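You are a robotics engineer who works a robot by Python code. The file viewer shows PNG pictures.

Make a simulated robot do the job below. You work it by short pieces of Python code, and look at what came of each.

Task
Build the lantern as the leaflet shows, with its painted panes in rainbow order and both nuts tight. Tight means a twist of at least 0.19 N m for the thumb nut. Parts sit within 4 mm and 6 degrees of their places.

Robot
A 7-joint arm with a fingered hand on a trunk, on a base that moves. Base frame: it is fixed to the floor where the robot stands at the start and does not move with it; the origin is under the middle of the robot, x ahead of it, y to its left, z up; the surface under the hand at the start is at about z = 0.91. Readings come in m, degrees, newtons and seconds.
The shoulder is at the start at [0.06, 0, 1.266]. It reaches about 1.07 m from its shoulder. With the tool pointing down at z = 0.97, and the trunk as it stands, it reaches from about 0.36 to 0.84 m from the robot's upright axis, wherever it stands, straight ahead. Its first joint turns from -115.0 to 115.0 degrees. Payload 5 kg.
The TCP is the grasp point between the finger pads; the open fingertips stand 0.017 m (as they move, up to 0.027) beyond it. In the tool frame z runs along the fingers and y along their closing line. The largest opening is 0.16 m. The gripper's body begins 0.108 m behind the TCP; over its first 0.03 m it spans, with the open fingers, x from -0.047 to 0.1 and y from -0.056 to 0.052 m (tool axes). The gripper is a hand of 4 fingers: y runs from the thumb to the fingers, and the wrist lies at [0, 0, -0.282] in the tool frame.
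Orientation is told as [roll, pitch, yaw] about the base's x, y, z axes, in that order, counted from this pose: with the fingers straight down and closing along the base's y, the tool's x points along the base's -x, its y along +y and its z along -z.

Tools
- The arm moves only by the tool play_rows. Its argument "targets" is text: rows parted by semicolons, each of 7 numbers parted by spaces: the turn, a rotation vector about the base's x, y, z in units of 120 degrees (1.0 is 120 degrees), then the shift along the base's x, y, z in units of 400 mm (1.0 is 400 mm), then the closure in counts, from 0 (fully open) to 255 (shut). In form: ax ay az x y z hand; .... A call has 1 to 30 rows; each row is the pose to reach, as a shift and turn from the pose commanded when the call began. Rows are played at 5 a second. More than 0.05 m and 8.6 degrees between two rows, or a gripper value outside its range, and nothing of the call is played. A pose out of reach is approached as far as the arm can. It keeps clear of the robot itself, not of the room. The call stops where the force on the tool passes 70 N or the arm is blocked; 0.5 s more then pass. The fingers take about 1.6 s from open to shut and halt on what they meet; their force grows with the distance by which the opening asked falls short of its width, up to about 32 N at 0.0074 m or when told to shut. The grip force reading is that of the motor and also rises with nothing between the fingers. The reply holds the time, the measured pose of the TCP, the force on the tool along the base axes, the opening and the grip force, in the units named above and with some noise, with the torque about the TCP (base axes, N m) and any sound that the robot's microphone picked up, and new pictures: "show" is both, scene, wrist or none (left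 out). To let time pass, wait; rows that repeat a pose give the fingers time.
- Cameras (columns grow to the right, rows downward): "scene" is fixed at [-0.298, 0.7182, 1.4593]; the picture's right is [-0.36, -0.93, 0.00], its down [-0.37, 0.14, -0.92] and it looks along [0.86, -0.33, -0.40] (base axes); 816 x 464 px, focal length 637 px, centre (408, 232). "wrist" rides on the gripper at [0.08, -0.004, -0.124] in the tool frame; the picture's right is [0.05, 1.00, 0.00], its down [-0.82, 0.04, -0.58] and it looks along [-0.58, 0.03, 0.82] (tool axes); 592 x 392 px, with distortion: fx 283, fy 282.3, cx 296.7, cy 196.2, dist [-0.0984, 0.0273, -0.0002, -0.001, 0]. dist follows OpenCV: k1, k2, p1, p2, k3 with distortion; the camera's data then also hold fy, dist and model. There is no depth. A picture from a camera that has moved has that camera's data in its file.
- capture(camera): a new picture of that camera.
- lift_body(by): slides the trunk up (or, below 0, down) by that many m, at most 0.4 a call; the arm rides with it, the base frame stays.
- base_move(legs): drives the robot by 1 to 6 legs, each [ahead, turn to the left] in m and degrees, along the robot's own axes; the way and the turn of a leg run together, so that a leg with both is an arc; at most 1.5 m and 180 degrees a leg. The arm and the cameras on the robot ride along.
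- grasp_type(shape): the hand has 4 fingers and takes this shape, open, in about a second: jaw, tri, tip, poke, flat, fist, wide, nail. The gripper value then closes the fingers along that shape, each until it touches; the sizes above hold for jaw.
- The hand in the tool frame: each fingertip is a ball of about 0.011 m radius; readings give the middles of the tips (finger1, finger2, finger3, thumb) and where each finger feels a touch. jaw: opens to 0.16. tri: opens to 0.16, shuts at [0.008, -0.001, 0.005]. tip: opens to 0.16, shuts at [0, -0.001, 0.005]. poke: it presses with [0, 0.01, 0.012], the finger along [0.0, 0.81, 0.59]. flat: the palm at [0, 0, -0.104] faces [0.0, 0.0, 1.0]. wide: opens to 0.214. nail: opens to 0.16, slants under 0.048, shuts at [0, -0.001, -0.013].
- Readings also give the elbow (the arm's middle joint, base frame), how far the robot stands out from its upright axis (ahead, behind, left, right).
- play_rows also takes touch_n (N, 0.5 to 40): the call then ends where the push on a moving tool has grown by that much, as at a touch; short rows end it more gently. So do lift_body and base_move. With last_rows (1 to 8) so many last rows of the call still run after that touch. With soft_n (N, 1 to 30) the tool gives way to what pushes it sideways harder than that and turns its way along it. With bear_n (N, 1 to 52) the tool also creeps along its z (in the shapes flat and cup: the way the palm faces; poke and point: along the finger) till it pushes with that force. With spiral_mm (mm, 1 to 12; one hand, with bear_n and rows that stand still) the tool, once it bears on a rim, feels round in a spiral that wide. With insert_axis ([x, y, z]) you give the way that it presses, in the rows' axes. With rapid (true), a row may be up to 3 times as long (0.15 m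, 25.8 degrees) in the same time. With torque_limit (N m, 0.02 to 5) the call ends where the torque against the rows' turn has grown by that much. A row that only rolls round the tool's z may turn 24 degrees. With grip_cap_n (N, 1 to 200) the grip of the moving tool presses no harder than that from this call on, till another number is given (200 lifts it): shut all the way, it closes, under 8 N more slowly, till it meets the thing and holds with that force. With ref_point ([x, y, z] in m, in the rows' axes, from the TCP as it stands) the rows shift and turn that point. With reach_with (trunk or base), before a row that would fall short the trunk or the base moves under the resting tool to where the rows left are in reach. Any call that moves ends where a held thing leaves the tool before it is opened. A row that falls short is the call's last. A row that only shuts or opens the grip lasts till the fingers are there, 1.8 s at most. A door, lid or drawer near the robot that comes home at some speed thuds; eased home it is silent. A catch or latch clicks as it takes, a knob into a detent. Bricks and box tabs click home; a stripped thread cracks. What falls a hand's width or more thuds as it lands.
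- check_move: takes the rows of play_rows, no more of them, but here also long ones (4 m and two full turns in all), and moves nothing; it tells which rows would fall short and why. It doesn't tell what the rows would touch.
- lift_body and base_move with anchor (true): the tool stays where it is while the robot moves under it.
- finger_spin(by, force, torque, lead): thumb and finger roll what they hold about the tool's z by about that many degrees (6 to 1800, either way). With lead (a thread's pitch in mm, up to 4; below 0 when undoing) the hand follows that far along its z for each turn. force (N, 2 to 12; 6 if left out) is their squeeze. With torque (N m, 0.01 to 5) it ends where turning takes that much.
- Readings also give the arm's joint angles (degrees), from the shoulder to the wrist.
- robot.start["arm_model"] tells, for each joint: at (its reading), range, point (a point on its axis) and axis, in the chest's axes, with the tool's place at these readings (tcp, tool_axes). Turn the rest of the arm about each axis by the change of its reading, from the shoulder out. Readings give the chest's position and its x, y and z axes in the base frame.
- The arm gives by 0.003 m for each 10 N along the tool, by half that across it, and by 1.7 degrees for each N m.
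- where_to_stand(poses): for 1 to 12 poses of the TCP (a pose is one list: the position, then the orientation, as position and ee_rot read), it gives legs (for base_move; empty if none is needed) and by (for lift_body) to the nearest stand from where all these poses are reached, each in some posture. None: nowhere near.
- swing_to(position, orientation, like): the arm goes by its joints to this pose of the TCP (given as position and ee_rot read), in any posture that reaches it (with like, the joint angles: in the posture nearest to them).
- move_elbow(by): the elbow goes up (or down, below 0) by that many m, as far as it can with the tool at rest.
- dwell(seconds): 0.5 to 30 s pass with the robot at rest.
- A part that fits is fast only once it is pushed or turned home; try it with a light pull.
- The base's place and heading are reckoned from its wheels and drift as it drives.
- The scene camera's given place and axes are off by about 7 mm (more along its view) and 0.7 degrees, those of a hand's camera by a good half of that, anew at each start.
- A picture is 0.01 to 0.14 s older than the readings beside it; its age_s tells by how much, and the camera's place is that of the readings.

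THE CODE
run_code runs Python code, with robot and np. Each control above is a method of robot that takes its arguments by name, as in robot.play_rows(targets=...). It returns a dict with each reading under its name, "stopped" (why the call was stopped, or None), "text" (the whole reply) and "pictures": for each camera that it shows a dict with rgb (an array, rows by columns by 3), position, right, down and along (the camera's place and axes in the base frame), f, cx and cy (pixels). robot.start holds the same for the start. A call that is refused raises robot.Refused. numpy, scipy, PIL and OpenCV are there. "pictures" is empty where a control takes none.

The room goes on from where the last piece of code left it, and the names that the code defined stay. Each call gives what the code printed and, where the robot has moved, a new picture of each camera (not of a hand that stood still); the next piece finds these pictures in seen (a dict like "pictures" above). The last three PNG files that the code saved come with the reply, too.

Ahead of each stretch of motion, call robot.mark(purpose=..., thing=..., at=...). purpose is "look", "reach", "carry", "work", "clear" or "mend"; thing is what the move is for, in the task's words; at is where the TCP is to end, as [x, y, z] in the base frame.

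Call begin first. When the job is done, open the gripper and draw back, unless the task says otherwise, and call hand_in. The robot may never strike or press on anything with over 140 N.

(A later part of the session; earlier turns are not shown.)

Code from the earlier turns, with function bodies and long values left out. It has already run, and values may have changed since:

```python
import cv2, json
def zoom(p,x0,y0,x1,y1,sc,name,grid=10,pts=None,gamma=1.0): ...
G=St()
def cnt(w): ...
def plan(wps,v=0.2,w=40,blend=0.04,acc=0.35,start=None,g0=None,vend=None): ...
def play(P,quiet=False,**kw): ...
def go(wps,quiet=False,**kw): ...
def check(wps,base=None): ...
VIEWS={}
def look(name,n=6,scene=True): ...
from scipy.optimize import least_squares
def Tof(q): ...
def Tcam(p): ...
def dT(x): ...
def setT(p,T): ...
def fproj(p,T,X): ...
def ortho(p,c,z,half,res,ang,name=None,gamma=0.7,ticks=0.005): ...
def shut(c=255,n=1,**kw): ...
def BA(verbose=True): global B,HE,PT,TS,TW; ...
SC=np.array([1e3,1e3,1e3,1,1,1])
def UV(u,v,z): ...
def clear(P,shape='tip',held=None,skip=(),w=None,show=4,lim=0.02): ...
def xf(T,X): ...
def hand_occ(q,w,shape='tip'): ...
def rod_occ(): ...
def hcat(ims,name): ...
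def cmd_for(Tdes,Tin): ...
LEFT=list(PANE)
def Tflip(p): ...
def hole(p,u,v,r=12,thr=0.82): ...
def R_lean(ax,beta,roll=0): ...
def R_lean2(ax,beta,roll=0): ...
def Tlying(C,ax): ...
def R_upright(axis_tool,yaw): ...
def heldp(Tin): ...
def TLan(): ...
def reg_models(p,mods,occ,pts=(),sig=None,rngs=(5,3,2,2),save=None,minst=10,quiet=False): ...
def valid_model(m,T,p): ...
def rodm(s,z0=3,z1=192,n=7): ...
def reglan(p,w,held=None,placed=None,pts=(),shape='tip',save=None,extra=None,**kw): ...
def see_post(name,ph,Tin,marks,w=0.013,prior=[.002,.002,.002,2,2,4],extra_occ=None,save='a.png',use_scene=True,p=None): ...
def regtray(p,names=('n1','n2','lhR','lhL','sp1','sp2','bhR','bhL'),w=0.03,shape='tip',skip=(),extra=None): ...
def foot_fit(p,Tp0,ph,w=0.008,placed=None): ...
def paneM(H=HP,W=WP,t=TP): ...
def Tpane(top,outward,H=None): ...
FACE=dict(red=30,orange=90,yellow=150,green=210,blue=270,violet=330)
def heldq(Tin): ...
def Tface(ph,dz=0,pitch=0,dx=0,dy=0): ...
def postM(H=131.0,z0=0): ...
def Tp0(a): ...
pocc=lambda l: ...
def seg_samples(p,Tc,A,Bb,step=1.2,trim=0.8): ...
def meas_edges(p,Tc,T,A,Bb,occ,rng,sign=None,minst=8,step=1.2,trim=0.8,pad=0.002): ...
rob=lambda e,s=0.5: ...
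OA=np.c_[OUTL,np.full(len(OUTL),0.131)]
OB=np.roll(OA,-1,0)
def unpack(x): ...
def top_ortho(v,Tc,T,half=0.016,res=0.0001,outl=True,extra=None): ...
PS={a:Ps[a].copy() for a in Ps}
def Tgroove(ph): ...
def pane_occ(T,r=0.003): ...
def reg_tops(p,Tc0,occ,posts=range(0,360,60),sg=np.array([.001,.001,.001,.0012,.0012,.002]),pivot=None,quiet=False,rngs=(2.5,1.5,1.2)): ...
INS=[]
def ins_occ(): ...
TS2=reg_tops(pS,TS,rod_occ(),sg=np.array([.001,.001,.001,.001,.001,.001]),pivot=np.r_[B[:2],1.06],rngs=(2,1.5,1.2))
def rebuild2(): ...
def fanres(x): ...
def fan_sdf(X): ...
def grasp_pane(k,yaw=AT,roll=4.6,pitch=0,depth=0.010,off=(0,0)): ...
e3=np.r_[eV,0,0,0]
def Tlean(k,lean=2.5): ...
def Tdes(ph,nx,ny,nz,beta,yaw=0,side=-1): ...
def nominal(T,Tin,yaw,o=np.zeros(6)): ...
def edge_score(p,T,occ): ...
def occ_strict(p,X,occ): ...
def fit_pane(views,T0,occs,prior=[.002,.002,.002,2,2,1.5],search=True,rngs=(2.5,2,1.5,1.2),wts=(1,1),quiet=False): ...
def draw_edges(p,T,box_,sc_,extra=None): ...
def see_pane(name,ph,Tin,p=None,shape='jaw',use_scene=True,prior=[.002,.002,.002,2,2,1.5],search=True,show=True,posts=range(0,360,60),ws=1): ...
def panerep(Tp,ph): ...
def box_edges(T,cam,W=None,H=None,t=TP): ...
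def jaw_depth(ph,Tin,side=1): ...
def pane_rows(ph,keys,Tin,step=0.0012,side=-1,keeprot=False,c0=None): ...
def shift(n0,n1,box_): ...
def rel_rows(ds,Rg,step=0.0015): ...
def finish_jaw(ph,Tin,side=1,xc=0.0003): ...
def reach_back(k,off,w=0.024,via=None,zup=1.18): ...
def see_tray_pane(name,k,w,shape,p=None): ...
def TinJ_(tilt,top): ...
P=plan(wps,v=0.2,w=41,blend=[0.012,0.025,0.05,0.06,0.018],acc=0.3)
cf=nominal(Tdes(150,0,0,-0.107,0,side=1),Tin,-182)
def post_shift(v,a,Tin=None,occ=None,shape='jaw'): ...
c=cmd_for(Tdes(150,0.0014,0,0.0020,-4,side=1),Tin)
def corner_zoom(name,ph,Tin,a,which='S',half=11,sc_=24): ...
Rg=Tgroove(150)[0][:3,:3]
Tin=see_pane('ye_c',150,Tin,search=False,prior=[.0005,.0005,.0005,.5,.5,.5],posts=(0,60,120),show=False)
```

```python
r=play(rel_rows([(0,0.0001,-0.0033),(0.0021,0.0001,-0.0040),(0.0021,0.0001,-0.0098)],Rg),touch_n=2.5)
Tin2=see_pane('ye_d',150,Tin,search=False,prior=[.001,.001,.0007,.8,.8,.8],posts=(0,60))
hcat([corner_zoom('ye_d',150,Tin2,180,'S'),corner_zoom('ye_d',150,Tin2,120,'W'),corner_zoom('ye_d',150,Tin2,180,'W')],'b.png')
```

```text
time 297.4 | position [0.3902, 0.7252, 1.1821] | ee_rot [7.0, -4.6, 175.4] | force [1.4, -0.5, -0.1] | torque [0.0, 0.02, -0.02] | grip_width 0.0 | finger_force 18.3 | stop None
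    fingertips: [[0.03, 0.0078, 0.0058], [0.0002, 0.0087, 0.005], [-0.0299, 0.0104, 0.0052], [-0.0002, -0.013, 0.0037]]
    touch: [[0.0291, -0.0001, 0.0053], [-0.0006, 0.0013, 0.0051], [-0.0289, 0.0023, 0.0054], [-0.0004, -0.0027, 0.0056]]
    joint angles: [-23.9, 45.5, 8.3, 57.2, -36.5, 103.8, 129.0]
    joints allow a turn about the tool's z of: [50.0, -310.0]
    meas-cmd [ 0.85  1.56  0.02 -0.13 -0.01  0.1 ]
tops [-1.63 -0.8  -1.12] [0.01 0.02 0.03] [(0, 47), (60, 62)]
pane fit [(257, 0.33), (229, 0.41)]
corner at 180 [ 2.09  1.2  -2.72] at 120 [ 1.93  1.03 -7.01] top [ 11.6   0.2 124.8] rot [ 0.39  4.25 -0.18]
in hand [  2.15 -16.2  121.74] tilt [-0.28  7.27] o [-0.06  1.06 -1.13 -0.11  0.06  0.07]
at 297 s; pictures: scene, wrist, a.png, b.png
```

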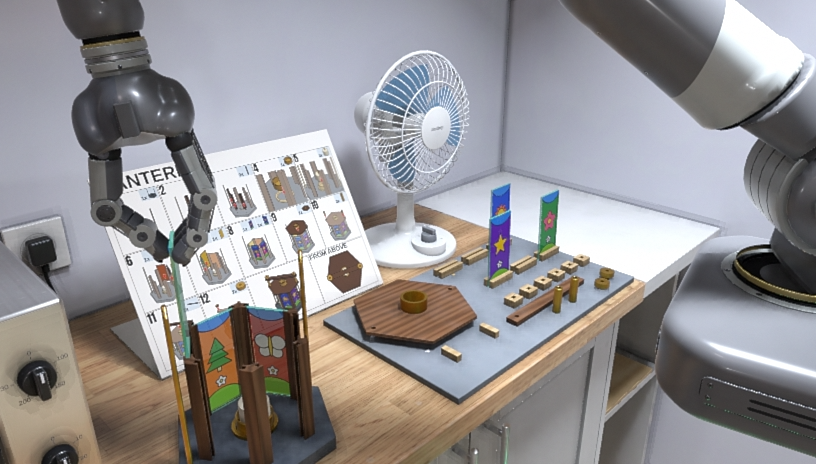

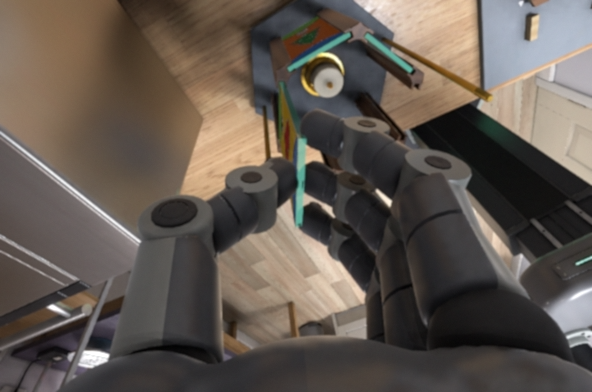

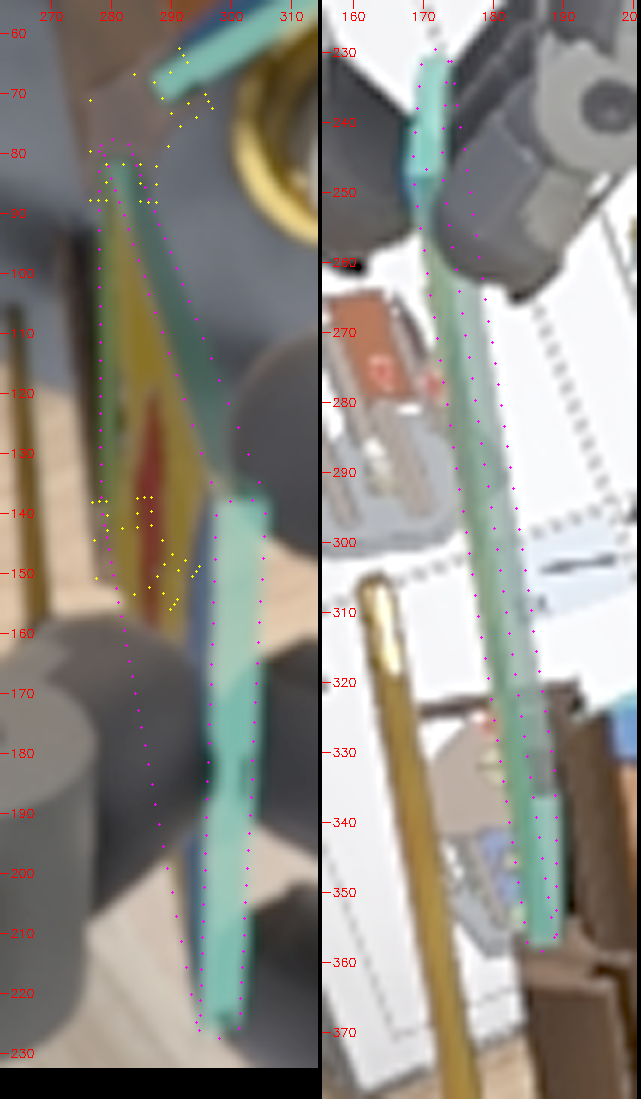

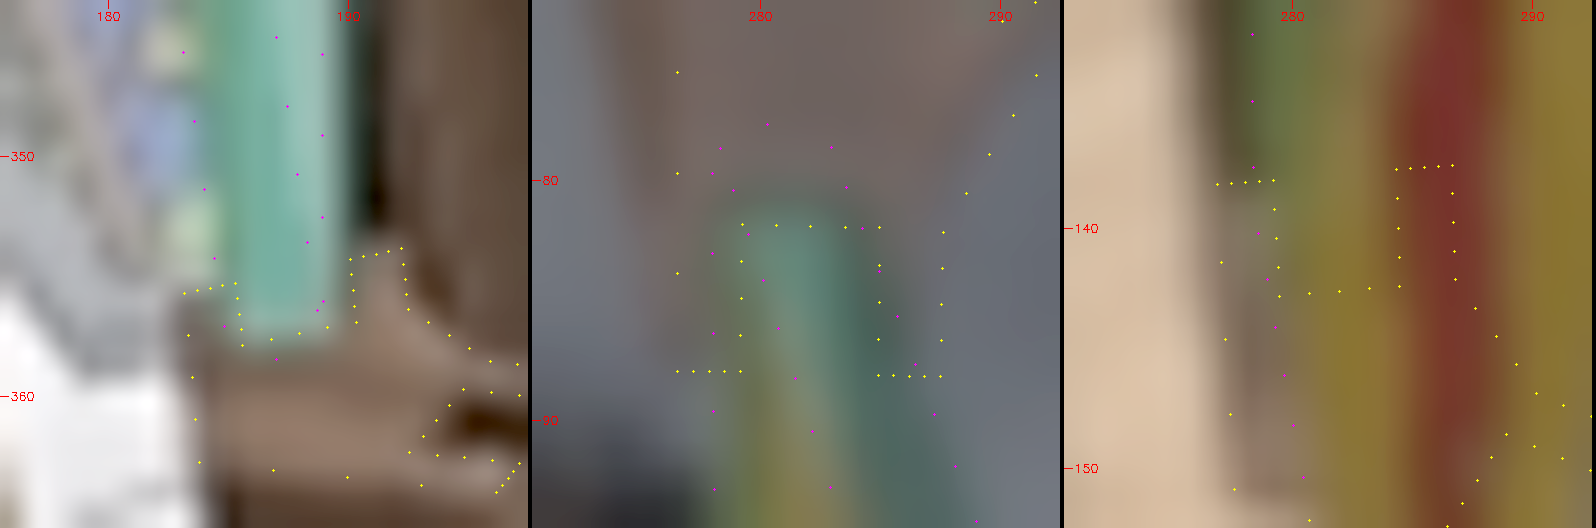

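```python
Tin=Tin2
def finish_and_drop(k,Tin,nm):
    ph=FACE[k];r=finish_jaw(ph,Tin)
    if r['stopped']: return False
    robot.mark(purpose='clear',thing=k+' pane',at=(G.cmd[:3]+[0,0,0.1]).round(4).tolist())
    r=play([list(G.cmd)+[cnt(0.014)]],quiet=True);print(r['grip_width'],r['force'])
    p=look(nm,8);hcat([zoom(p['S'],150,280,340,464,4,None,10,gamma=0.8),zoom(p,220,60,380,244,4,None,10,gamma=0.8)],'s.png');return True
print(finish_and_drop('yellow',Tin,'ye_r'))
```

```text
20 [   0.3782    0.7239    1.082     7.3949   -0.333  -184.5242]
time 302.2 | position [0.3778, 0.725, 1.0825] | ee_rot [7.0, -0.4, 175.3] | force [-0.8, 0.3, -0.3] | torque [0.02, 0.01, 0.0] | grip_width 0.0 | finger_force 17.5 | stop None
    fingertips: [[0.03, 0.0078, 0.0058], [0.0002, 0.0087, 0.005], [-0.0299, 0.0104, 0.0052], [-0.0002, -0.013, 0.0037]]
    touch: [[0.029, -0.0001, 0.0052], [0.0003, 0.0014, 0.0056], [-0.0288, 0.0011, 0.0045], [-0.0002, -0.0038, 0.0047]]
    joint angles: [-26.5, 47.5, 7.2, 68.2, -32.1, 84.9, 141.0]
    joints allow a turn about the tool's z of: [110.0, -320.0]
    meas-cmd [-0.44  1.06  0.5  -0.39 -0.07 -0.18]
0.0146 [0.7, 0.4, 0.4]
True
at 303 s; pictures: scene, wrist, s.png
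```

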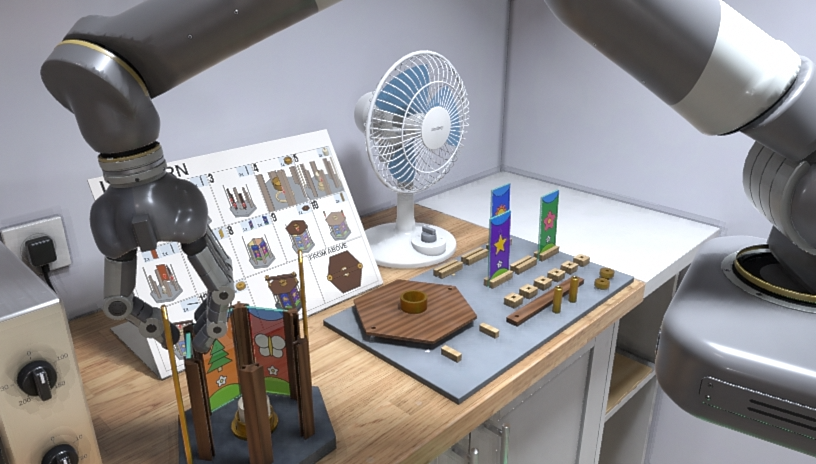

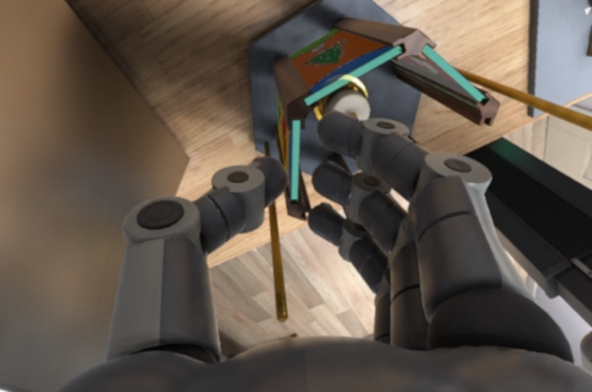

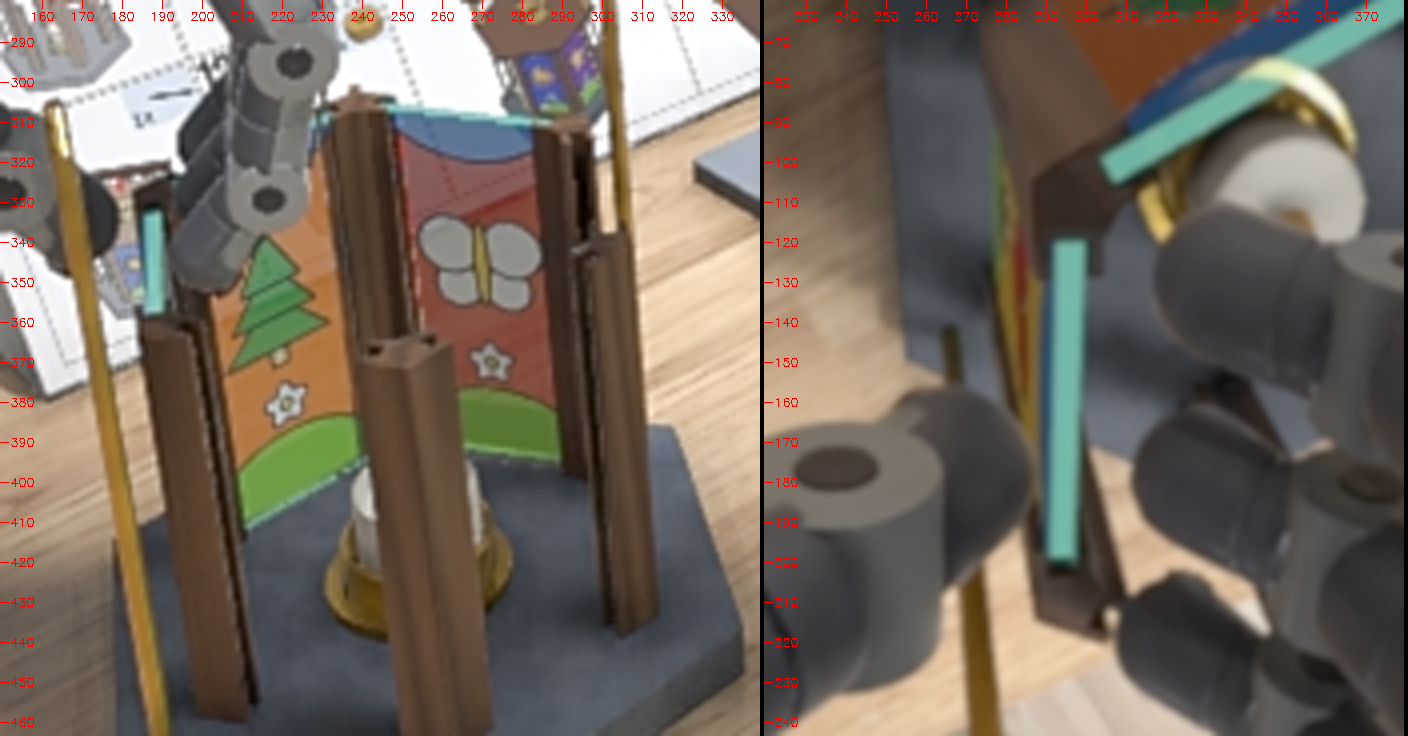

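```python
INS.append('yellow');rebuild2()
def reach_front(k,off,w=0.026,via=None,zup=1.18,roll=3.5):
    g=grasp_pane(k,depth=0.009,roll=roll);g[:3]-=off
    a=G.cmd.copy();up=a.copy();up[2]=zup
    wps=[list(up)+[cnt(0.02)]]+via+[list(g+[0,0,0.08,0,0,0])+[cnt(w)],list(g)+[cnt(w)]]
    P=plan(wps,v=0.23,w=41,blend=[0.03]+[0.1]*len(via)+[0.04],acc=0.3)
    Pt=P.copy();Pt[-5:,:3]+=off;clear(Pt,'jaw',show=10,lim=0.03);check(wps);print(len(P));return g,P
g,P=reach_front('green',np.array([0.0,-0.001,-0.001]),via=[list(UV(0.25,0.65,1.195))+[5,0,-130,cnt(0.026)]],zup=1.185)
```

```text
clear(25 rows): ['thumb-green 10.8@23', 'f3-p180 12.0@0', 'f2-green 12.2@23', 'f1-green 12.2@23', 'f3-green 12.2@23', 'thumb-in_yellow 13.1@0', 'f1-p120 13.6@0', 'f1-in_orange 15.9@0', 'f3-in_yellow 17.6@0', 'f2-in_yellow 18.0@0']
every row is in reach
fingertips at the last pose, as now bent (base frame): [[0.692, 0.087, 1.044], [0.705, 0.059, 1.044], [0.717, 0.032, 1.044], [0.671, 0.044, 1.044]]
25
at 303 s; pictures: scene, wrist
```

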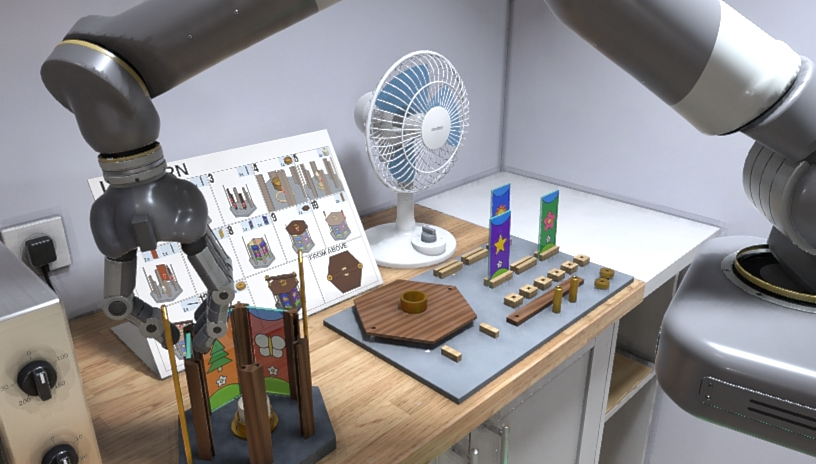

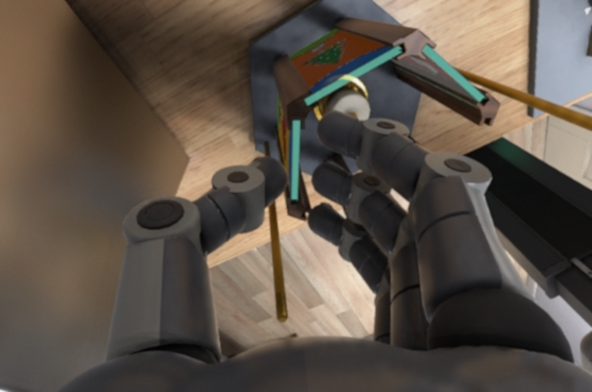

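```python
robot.mark(purpose='reach',thing='green pane',at=g[:3].round(4).tolist())
r=play(P)
Tp,Ti=see_tray_pane('gr_at','green',0.026,'jaw')
```

```text
time 308.8 | position [0.6888, 0.0506, 1.0493] | ee_rot [3.3, 0.4, -65.9] | force [0.0, 0.2, 0.3] | torque [0.02, -0.02, 0.0] | grip_width 0.0257 | finger_force 0.0 | stop None
    fingertips: [[0.0304, 0.0223, 0.0065], [-0.0002, 0.0229, 0.0068], [-0.0301, 0.0227, 0.0056], [0.0003, -0.0247, 0.0043]]
    joint angles: [51.4, 33.6, 8.0, 98.5, -17.2, 53.2, -44.4]
    joints allow a turn about the tool's z of: [320.0, -150.0]
    meas-cmd [ 0.35 -1.45  0.01 -0.2   0.4  -0.23]
reg [ 0.25 -0.15  0.4 ] [-0.   -0.    0.19] {'n1': (-0.2, -0.2), 'n2': (0.0, -0.1), 'bhR': (0.1, 0.4)}
o [ 0.13 -1.27 -0.39 -0.2   0.41 -0.42]
pane fit [(248, 0.21)]
top in tool [-0.4 -0.1 -3.8] tilt [0.31 5.32] yaw -0.19 moved [ 0.8 -0.4  0.4] lean 2.03
map top in tool [ 0.3 -0.7 -3.4]
at 309 s; pictures: scene, wrist, a.png
```

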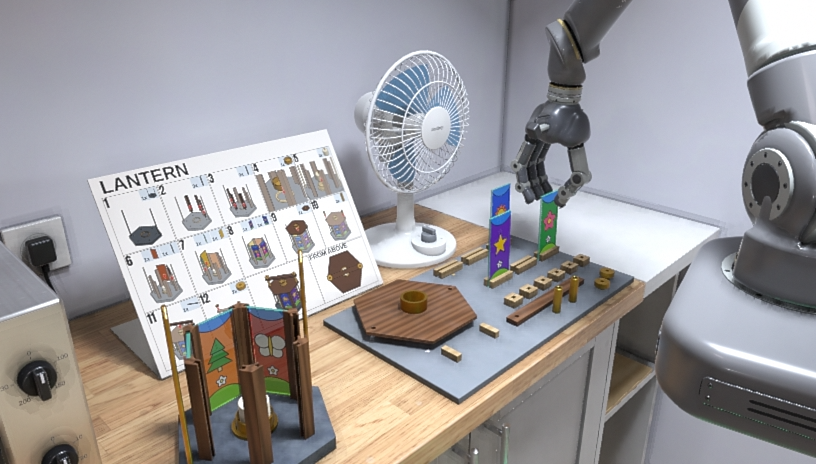

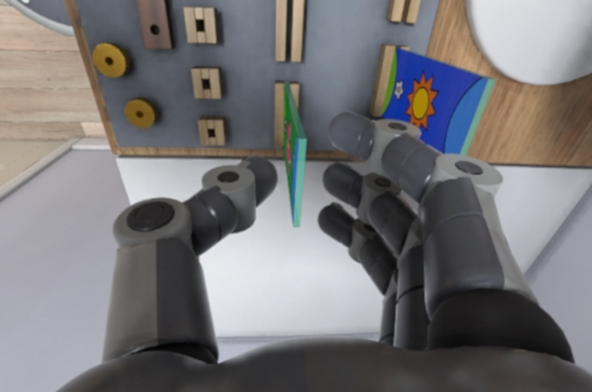

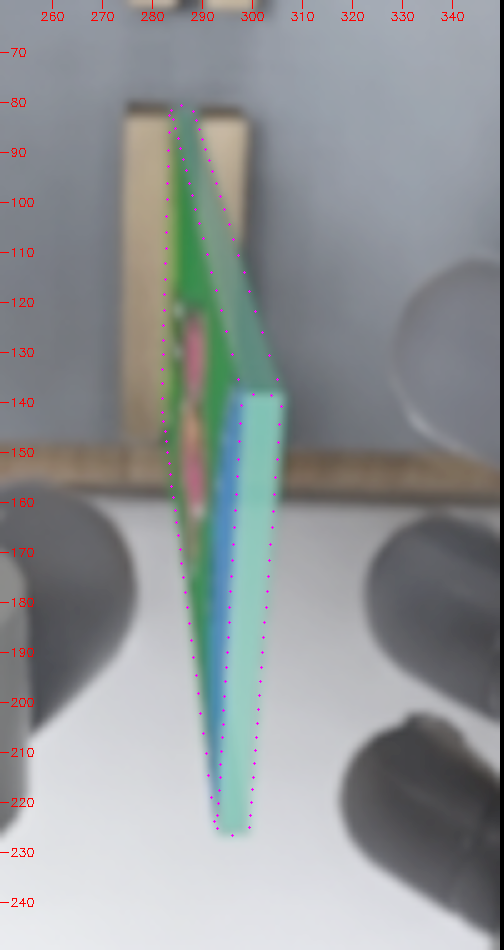

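```python
r=shut(255,grip_cap_n=18)
Tin=TinJ_(5.8,[0.0005,0.0003,-0.0055]);LEFT.remove('green');rebuild2()
ce=nominal(Tdes(210,0.0013,0,0.006,-4,side=1),Tin,-122,np.array([0.0005,0,-0.001,0,0,0]));print(ce.round(4))
a=G.cmd.copy()
wps=[list(a+[0,0,0.04,0,0,0]),list(UV(-0.15,0.585,1.17))+[4,0,-72],list(UV(0.40,0.53,1.228))+[5,-4,-118],list(ce-0.015*e3+[0,0,0.028,0,0,0]),list(ce)]
P=plan(wps,v=0.21,w=41,blend=[0.018,0.07,0.06,0.018],acc=0.3)
clear(P,'jaw',held=heldq(Tin),w=0.003,show=12,lim=0.04);check(wps);print(len(P))
cf=nominal(Tdes(210,0,0,-0.107,0,side=1),Tin,-122);clear([np.r_[ce,255],np.r_[cf,cnt(0.014)]],'jaw',show=12,lim=0.04)
```

```text
time 310.3 | position [0.689, 0.0507, 1.0493] | ee_rot [3.3, 0.4, -65.8] | force [0.0, 0.3, -1.0] | torque [0.01, 0.01, -0.01] | grip_width 0.0008 | finger_force 18.4 | stop None
    mean force: [0.15, -0.11, -0.02]
    fingertips: [[0.0299, 0.0091, 0.0065], [-0.0001, 0.0093, 0.0063], [-0.0304, 0.0092, 0.006], [-0.0002, -0.0125, 0.0039]]
    touch: [[0.0273, 0.001, 0.0046], [-0.0007, 0.0015, 0.0057], [-0.03, 0.0014, 0.005], [-0.0001, -0.0032, 0.0052]]
    joint angles: [51.4, 33.6, 8.0, 98.5, -17.2, 53.1, -44.4]
    joints allow a turn about the tool's z of: [320.0, -150.0]
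    meas-cmd [ 0.55 -1.35  0.01 -0.2   0.4  -0.13]
[   0.3285    0.7023    1.1965    5.8      -4.     -122.9753]
clear(24 rows): ['held-p180 6.2@23', 'held-counter 9.3@0', 'held-p240 9.4@23', 'held-in_yellow 14.7@23', 'held-rod180 14.8@23', 'held-p300 35.5@18']
every row is in reach
fingertips at the last pose, as now bent (base frame): [[0.353, 0.722, 1.189], [0.337, 0.697, 1.192], [0.321, 0.671, 1.194], [0.318, 0.709, 1.191]]
24
clear(2 rows): ['f3-p240 5.2@1', 'f1-p180 6.1@1', 'f1-in_yellow 9.0@1', 'thumb-p240 17.6@1', 'f2-p240 18.0@1', 'thumb-p180 18.8@1', 'f1-rod180 19.0@0', 'f2-p180 19.4@1', 'thumb-rod180 26.3@0', 'f2-in_yellow 31.8@1', 'f3-p300 31.9@1', 'f1-p120 33.3@1']
at 310 s; pictures: scene, wrist
```

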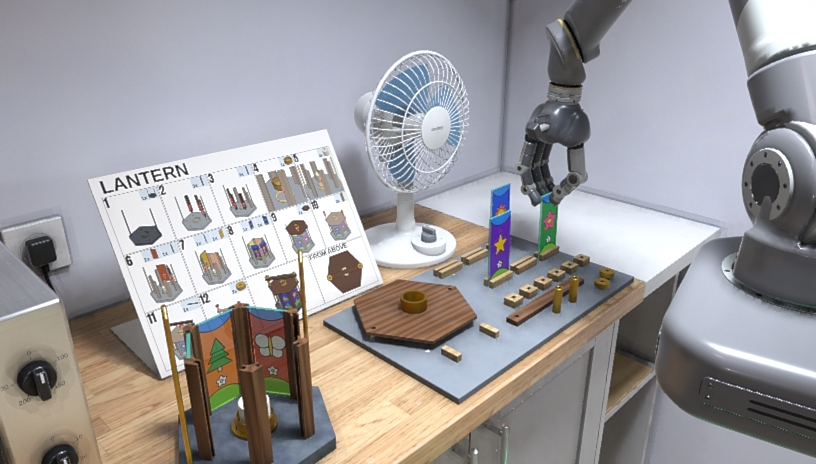

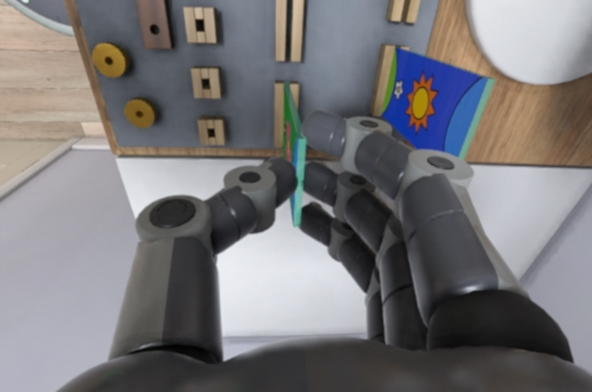

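```python
robot.mark(purpose='carry',thing='green pane',at=cf[:3].round(4).tolist())
r=play(P)
Tin=see_pane('gr_a',210,Tin)
for a_ in range(0,360,60): post_shift(VIEWS['gr_a'],a_,Tin)
hcat([corner_zoom('gr_a',210,Tin,180,'S',14,14),corner_zoom('gr_a',210,Tin,240,'S',14,14),corner_zoom('gr_a',210,Tin,180,'W',14,14),corner_zoom('gr_a',210,Tin,240,'W',14,14)],'b.png')
```

```text
time 315.6 | position [0.3288, 0.7011, 1.1961] | ee_rot [5.5, -3.9, -123.0] | force [0.9, -0.1, -0.2] | torque [-0.04, -0.03, 0.05] | grip_width 0.0006 | finger_force 17.9 | stop None
    fingertips: [[0.0299, 0.0091, 0.0065], [-0.0001, 0.0093, 0.0063], [-0.0301, 0.0094, 0.0053], [0.0, -0.0128, 0.0026]]
    touch: [[0.0279, 0.0007, 0.0053], [0.0005, 0.0007, 0.0056], [-0.0291, 0.001, 0.0051], [0.0, -0.0028, 0.0049]]
    joint angles: [-14.4, 37.7, 33.6, 74.1, -52.8, 96.1, 88.7]
    joints allow a turn about the tool's z of: [90.0, -260.0]
    meas-cmd [ 0.35 -1.2  -0.36 -0.3   0.1  -0.02]
tops [ 0.04 -0.99 -1.67] [-0.01  0.01 -0.03] [(60, 47), (120, 57), (180, 50), (240, 12)]
pane fit [(271, 0.3), (280, 0.28)]
corner at 240 [-1.64  1.41  9.08] at 180 [-1.79  1.62  4.85] top [  7.8  -1.2 136.6] rot [1.21 4.18 0.17]
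in hand [  0.18 -14.76 123.08] tilt [0.28 6.7 ] o [ 1.19 -0.95 -2.64 -0.29  0.1  -0.06]
0 not seen
60 47 [-0.01  0.16  0.01]
120 57 [-0.2  -0.03  1.13]
180 53 [-0.18 -0.01 -1.36]
240 11 [0.82 0.45 1.01]
300 not seen
at 316 s; pictures: scene, wrist, a.png, b.png
```

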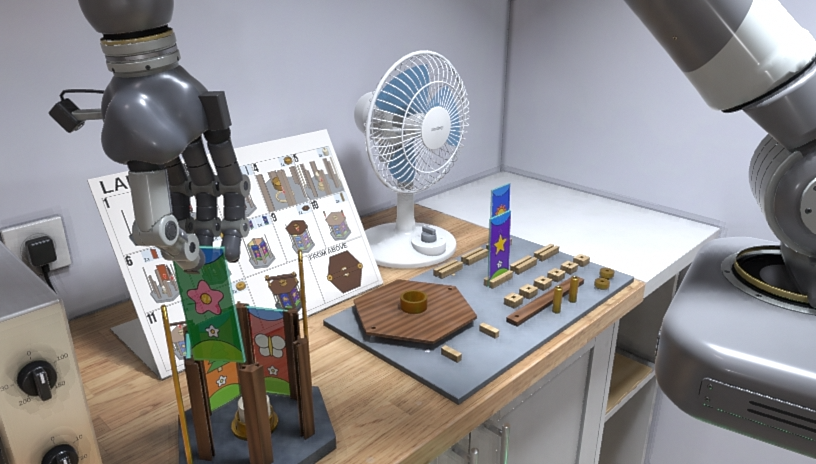

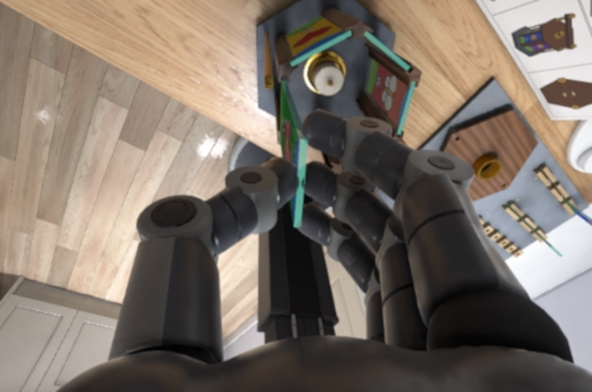

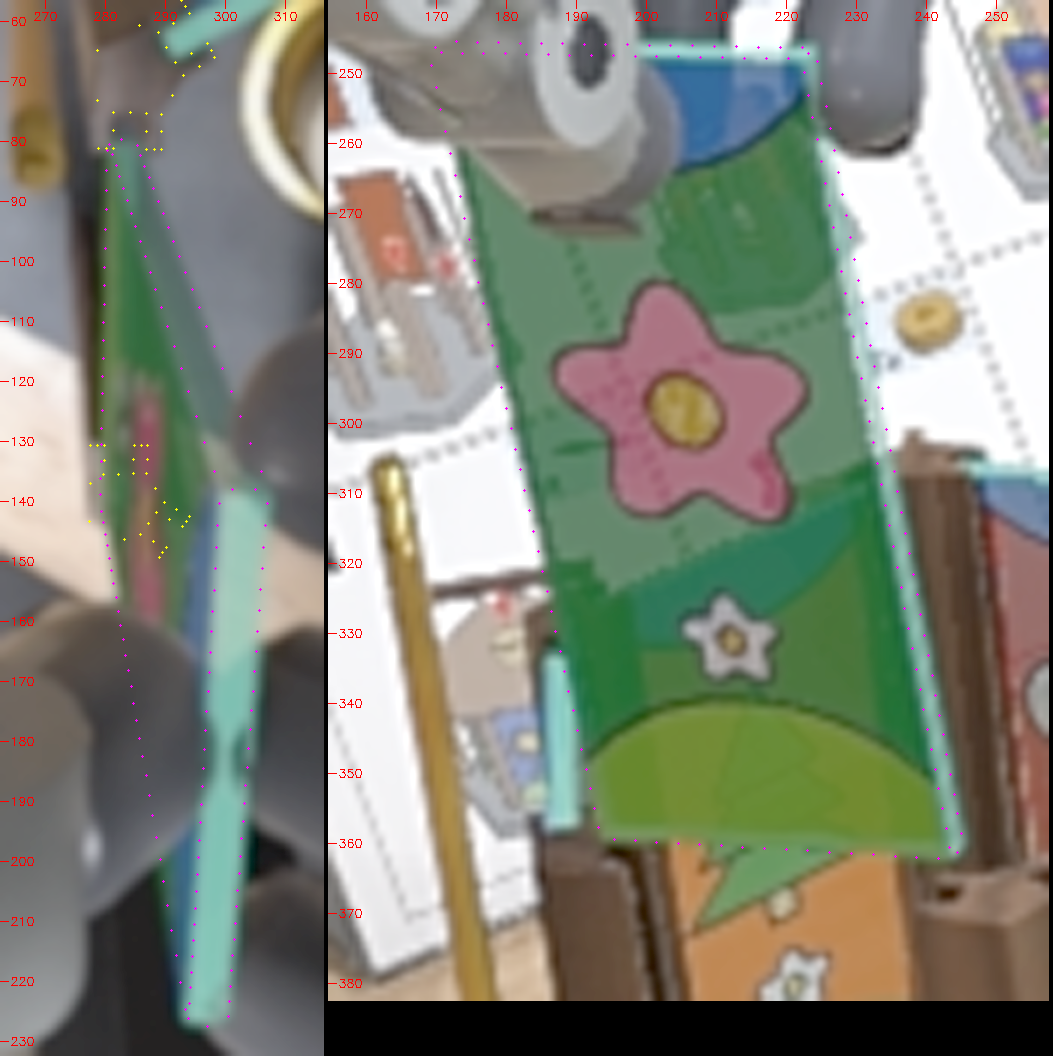

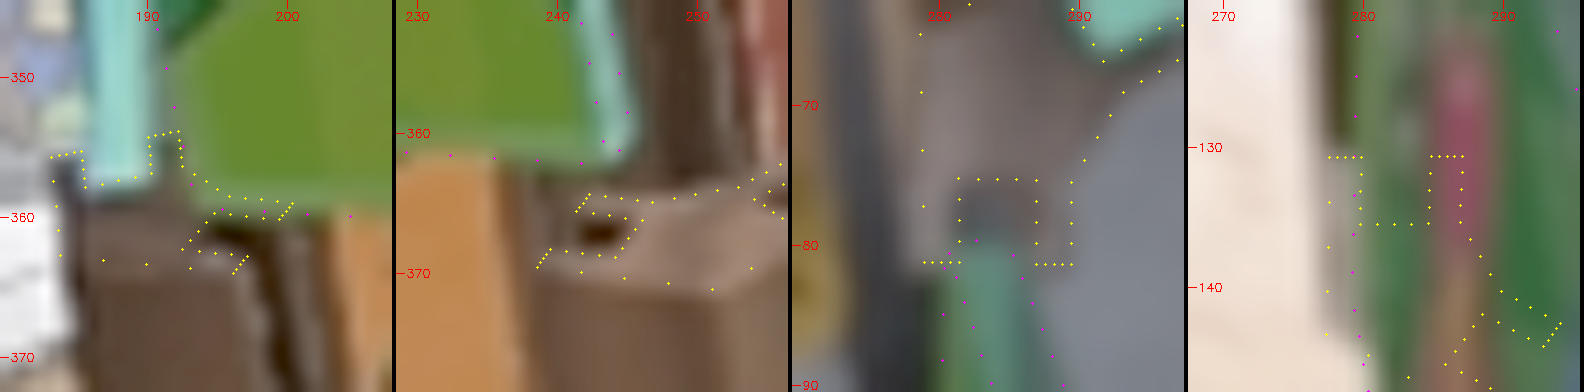

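```python
Rg=Tgroove(210)[0][:3,:3]
r=play(rel_rows([(0.0003,-0.0012,-0.0026)],Rg,step=0.0012),quiet=True)
Tin=see_pane('gr_b',210,Tin,search=False,prior=[.0005,.0005,.0005,.5,.5,.5],posts=(60,120,180),show=False)
hcat([corner_zoom('gr_b',210,Tin,240,'S'),corner_zoom('gr_b',210,Tin,180,'W'),corner_zoom('gr_b',210,Tin,240,'W')],'b.png')
```

```text
tops [-0.2  -1.1  -0.91] [-0.01  0.01 -0.07] [(60, 47), (120, 54), (180, 44)]
pane fit [(267, 0.33), (274, 0.25)]
corner at 240 [-1.43  2.1   7.53] at 180 [-1.59  2.21  3.26] top [  8.1  -0.6 135. ] rot [1.23 4.22 0.06]
in hand [ -0.44 -14.77 123.42] tilt [0.31 6.73] o [-0.07  0.55 -1.31 -0.28  0.09 -0.01]
at 317 s; pictures: scene, wrist, b.png
```

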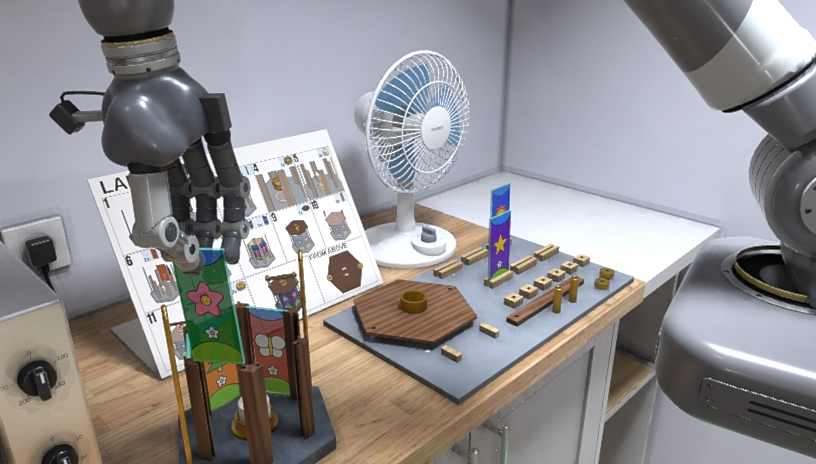

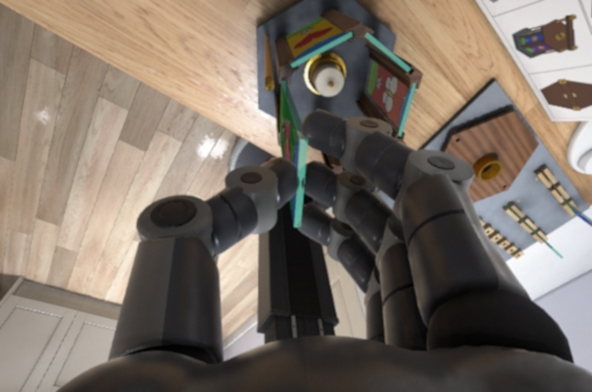

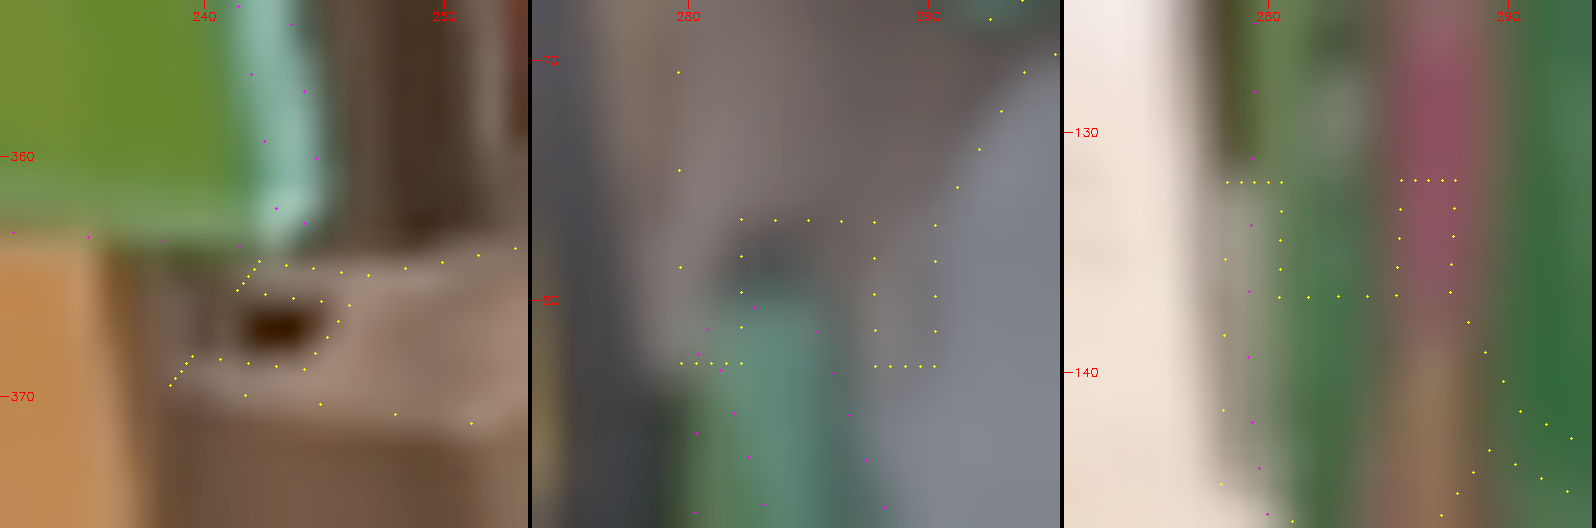

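```python
def enh(im,lo=2,hi=98):
    f=im.astype(np.float32);a,b=np.percentile(f,lo),np.percentile(f,hi);return np.ascontiguousarray(np.clip((f-a)/(b-a)*255,0,255).astype(np.uint8))
def groove_view(name,ph,Tin,a,half=0.014,res=0.00006):
    v=VIEWS[name];Tc=Tof(v['true'])@HE;Tg=Tgroove(ph)[0];s=-1 if (a-ph)%360==30 else 1
    c=xf(Tg,np.array([s*0.029,0,0]));ang=np.degrees(np.arctan2(Tg[1,0],Tg[0,0]));im=enh(ortho(setT(v,Tc),c,c[2],half,res,ang,gamma=0.8,ticks=None))
    def px(X):
        o=Tc[:3,3];X=o+(X-o)*((c[2]-o[2])/(X[:,2]-o[2]))[:,None];Y=(X-c)@Tg[:3,:3];return np.c_[(Y[:,0]+half)/res,(half-Y[:,1])/res]
    for u,w in px(np.vstack([xf(PS[a%360],OA+(OB-OA)*t) for t in(0,.25,.5,.75)])): cv2.circle(im,(int(u),int(w)),1,(255,255,0),-1)
    Tp=Tof(v['true'])@Tin;A,Bb=box_edges(Tp,Tc[:3,3])
    for u,w in px(np.vstack([xf(Tp,A+(Bb-A)*t) for t in np.linspace(0,1,41)])): cv2.circle(im,(int(u),int(w)),1,(255,0,255),-1)
    for t in range(-12,13,2): cv2.putText(im,str(t),(2,int((half-t*1e-3)/res)+4),0,0.35,(255,0,0),1);cv2.line(im,(20,int((half-t*1e-3)/res)),(28,int((half-t*1e-3)/res)),(255,0,0))
    return im
hcat([groove_view('gr_a',210,Tin,180),groove_view('gr_b',210,Tin,180),groove_view('gr_b',210,Tin,240)],'a.png')
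v=VIEWS['gr_b'];Tc=Tof(v['true'])@HE
hcat([enh(top_ortho(v,Tc,PS[a_],res=0.00007)) for a_ in(60,120,180)],'b.png')
```

```text
at 317 s; pictures: a.png, b.png
```

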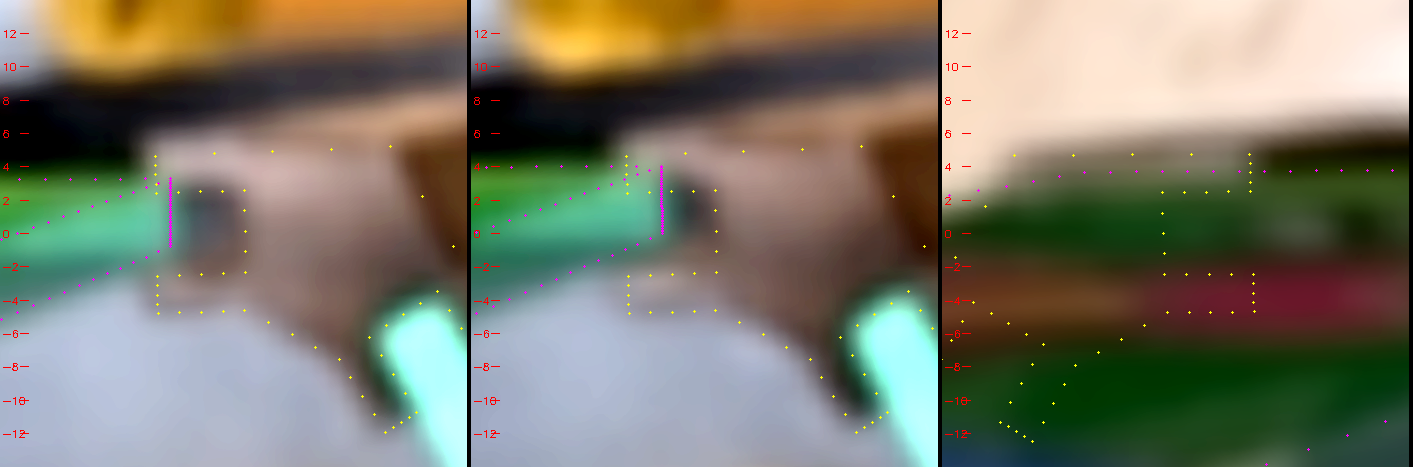

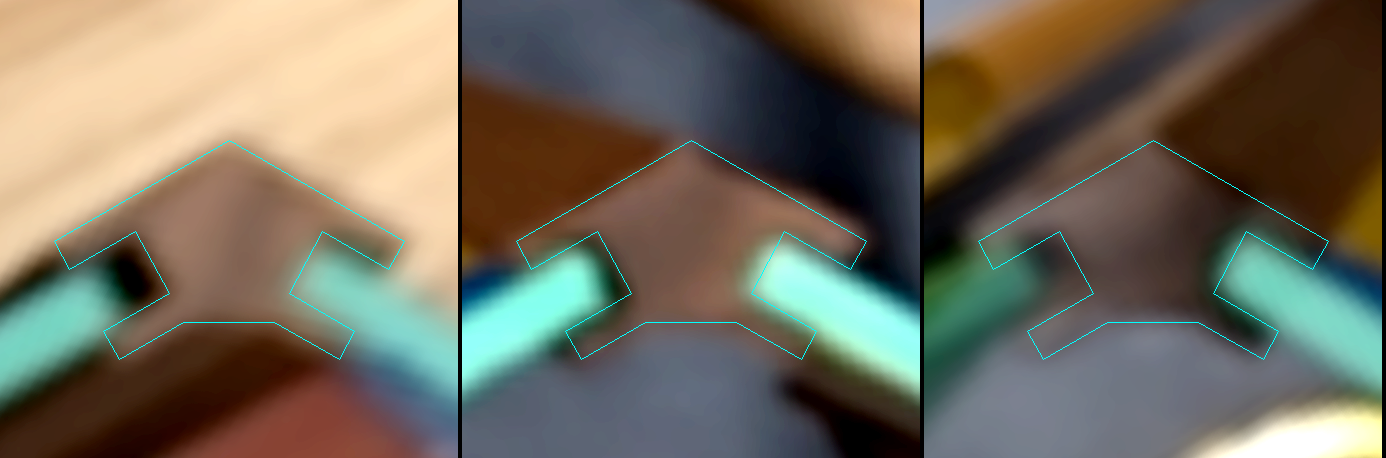

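```python
r=play(rel_rows([(0.0002,-0.0013,-0.0014)],Rg,step=0.0012),quiet=True)
Tin=see_pane('gr_c',210,Tin,search=False,prior=[.0005,.0005,.0005,.5,.5,.5],posts=(60,120,180),show=False)
hcat([groove_view('gr_c',210,Tin,180),groove_view('gr_c',210,Tin,240),corner_zoom('gr_c',210,Tin,240,'S',10,22)],'a.png')
```

```text
tops [-0.29 -1.03 -0.96] [-0.01  0.01 -0.08] [(60, 47), (120, 56), (180, 48)]
pane fit [(268, 0.34), (273, 0.27)]
corner at 240 [-0.86  1.38  5.98] at 180 [-1.02  1.43  1.68] top [  8.7  -1.4 133.4] rot [1.24 4.25 0.01]
in hand [ -0.72 -14.78 123.65] tilt [0.34 6.74] o [-0.17  1.43 -1.27 -0.28  0.08 -0.01]
at 317 s; pictures: scene, wrist, a.png
```

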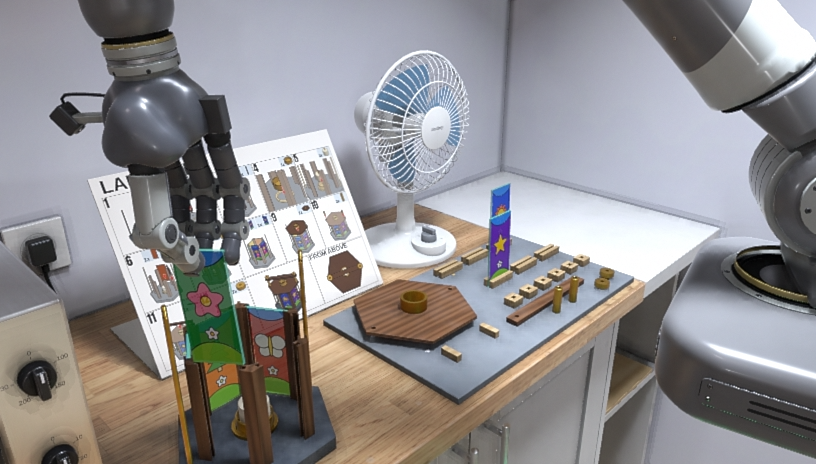

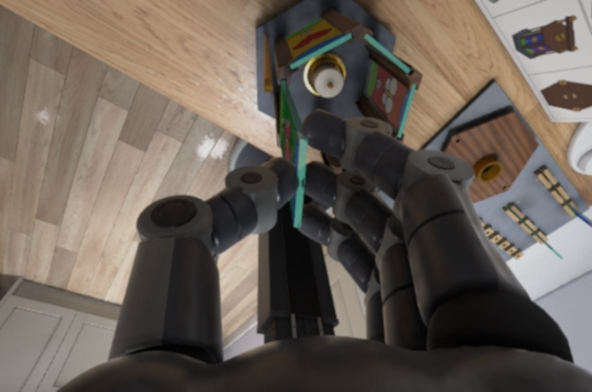

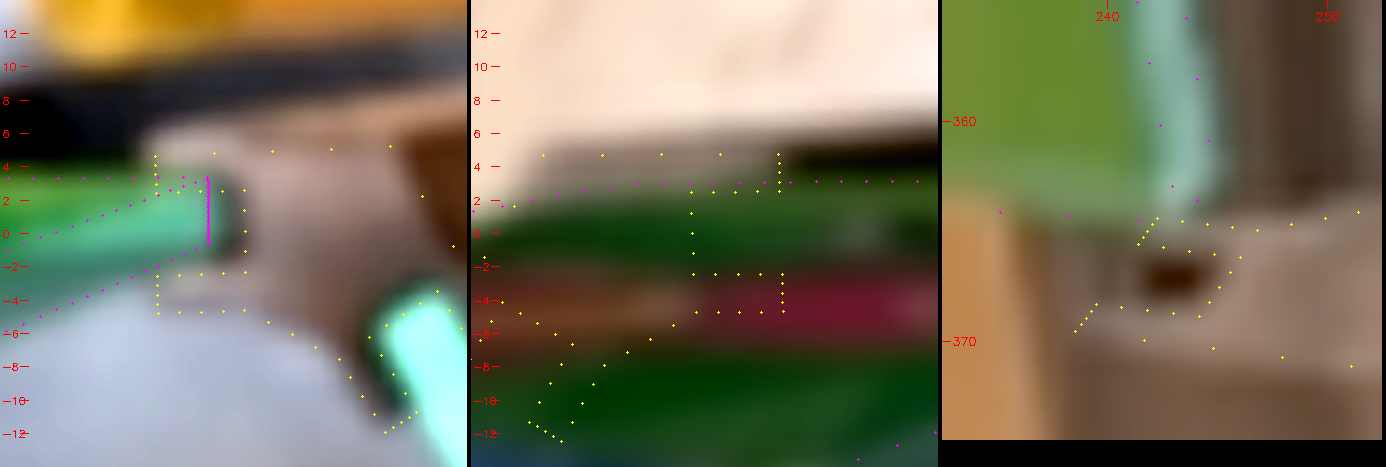

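```python
r=play(rel_rows([(0,-0.0007,-0.0005),(0,-0.0009,-0.0036),(0.0021,-0.0009,-0.0043),(0.0021,-0.0009,-0.0100)],Rg),touch_n=2.5)
Tin2=see_pane('gr_d',210,Tin,search=False,prior=[.001,.001,.0007,.8,.8,.8],posts=(0,60,120),show=False)
hcat([groove_view('gr_d',210,Tin2,180),groove_view('gr_d',210,Tin2,240),corner_zoom('gr_d',210,Tin2,240,'S',10,22)],'a.png')
```

```text
time 319.6 | position [0.3326, 0.7024, 1.1824] | ee_rot [5.5, -3.9, -122.9] | force [0.1, -0.2, -1.2] | torque [0.01, 0.0, -0.01] | grip_width 0.0006 | finger_force 18.0 | stop None
    fingertips: [[0.0299, 0.0091, 0.0065], [-0.0001, 0.0093, 0.0063], [-0.0301, 0.0094, 0.0053], [0.0004, -0.0121, 0.003]]
    touch: [[0.0277, 0.0007, 0.0051], [0.0004, 0.0016, 0.0051], [-0.0302, 0.0011, 0.0048], [0.0005, -0.0043, 0.0059]]
    joint angles: [-14.1, 38.4, 33.3, 75.0, -52.3, 94.0, 89.7]
    joints allow a turn about the tool's z of: [90.0, -270.0]
    meas-cmd [-0.12 -0.23 -0.06 -0.3   0.1   0.08]
tops [-0.38 -1.21 -0.8 ] [-0.01  0.02 -0.05] [(60, 48), (120, 56)]
pane fit [(266, 0.37), (269, 0.25)]
corner at 240 [-0.18  0.61 -4.25] at 180 [-0.35  0.63 -8.59] top [  9.5  -3.8 123.1] rot [ 1.93  4.29 -0.06]
in hand [ -0.61 -16.24 123.48] tilt [0.38 7.42] o [ 0.14 -0.63 -1.53 -0.3   0.09  0.  ]
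at 320 s; pictures: scene, wrist, a.png
```

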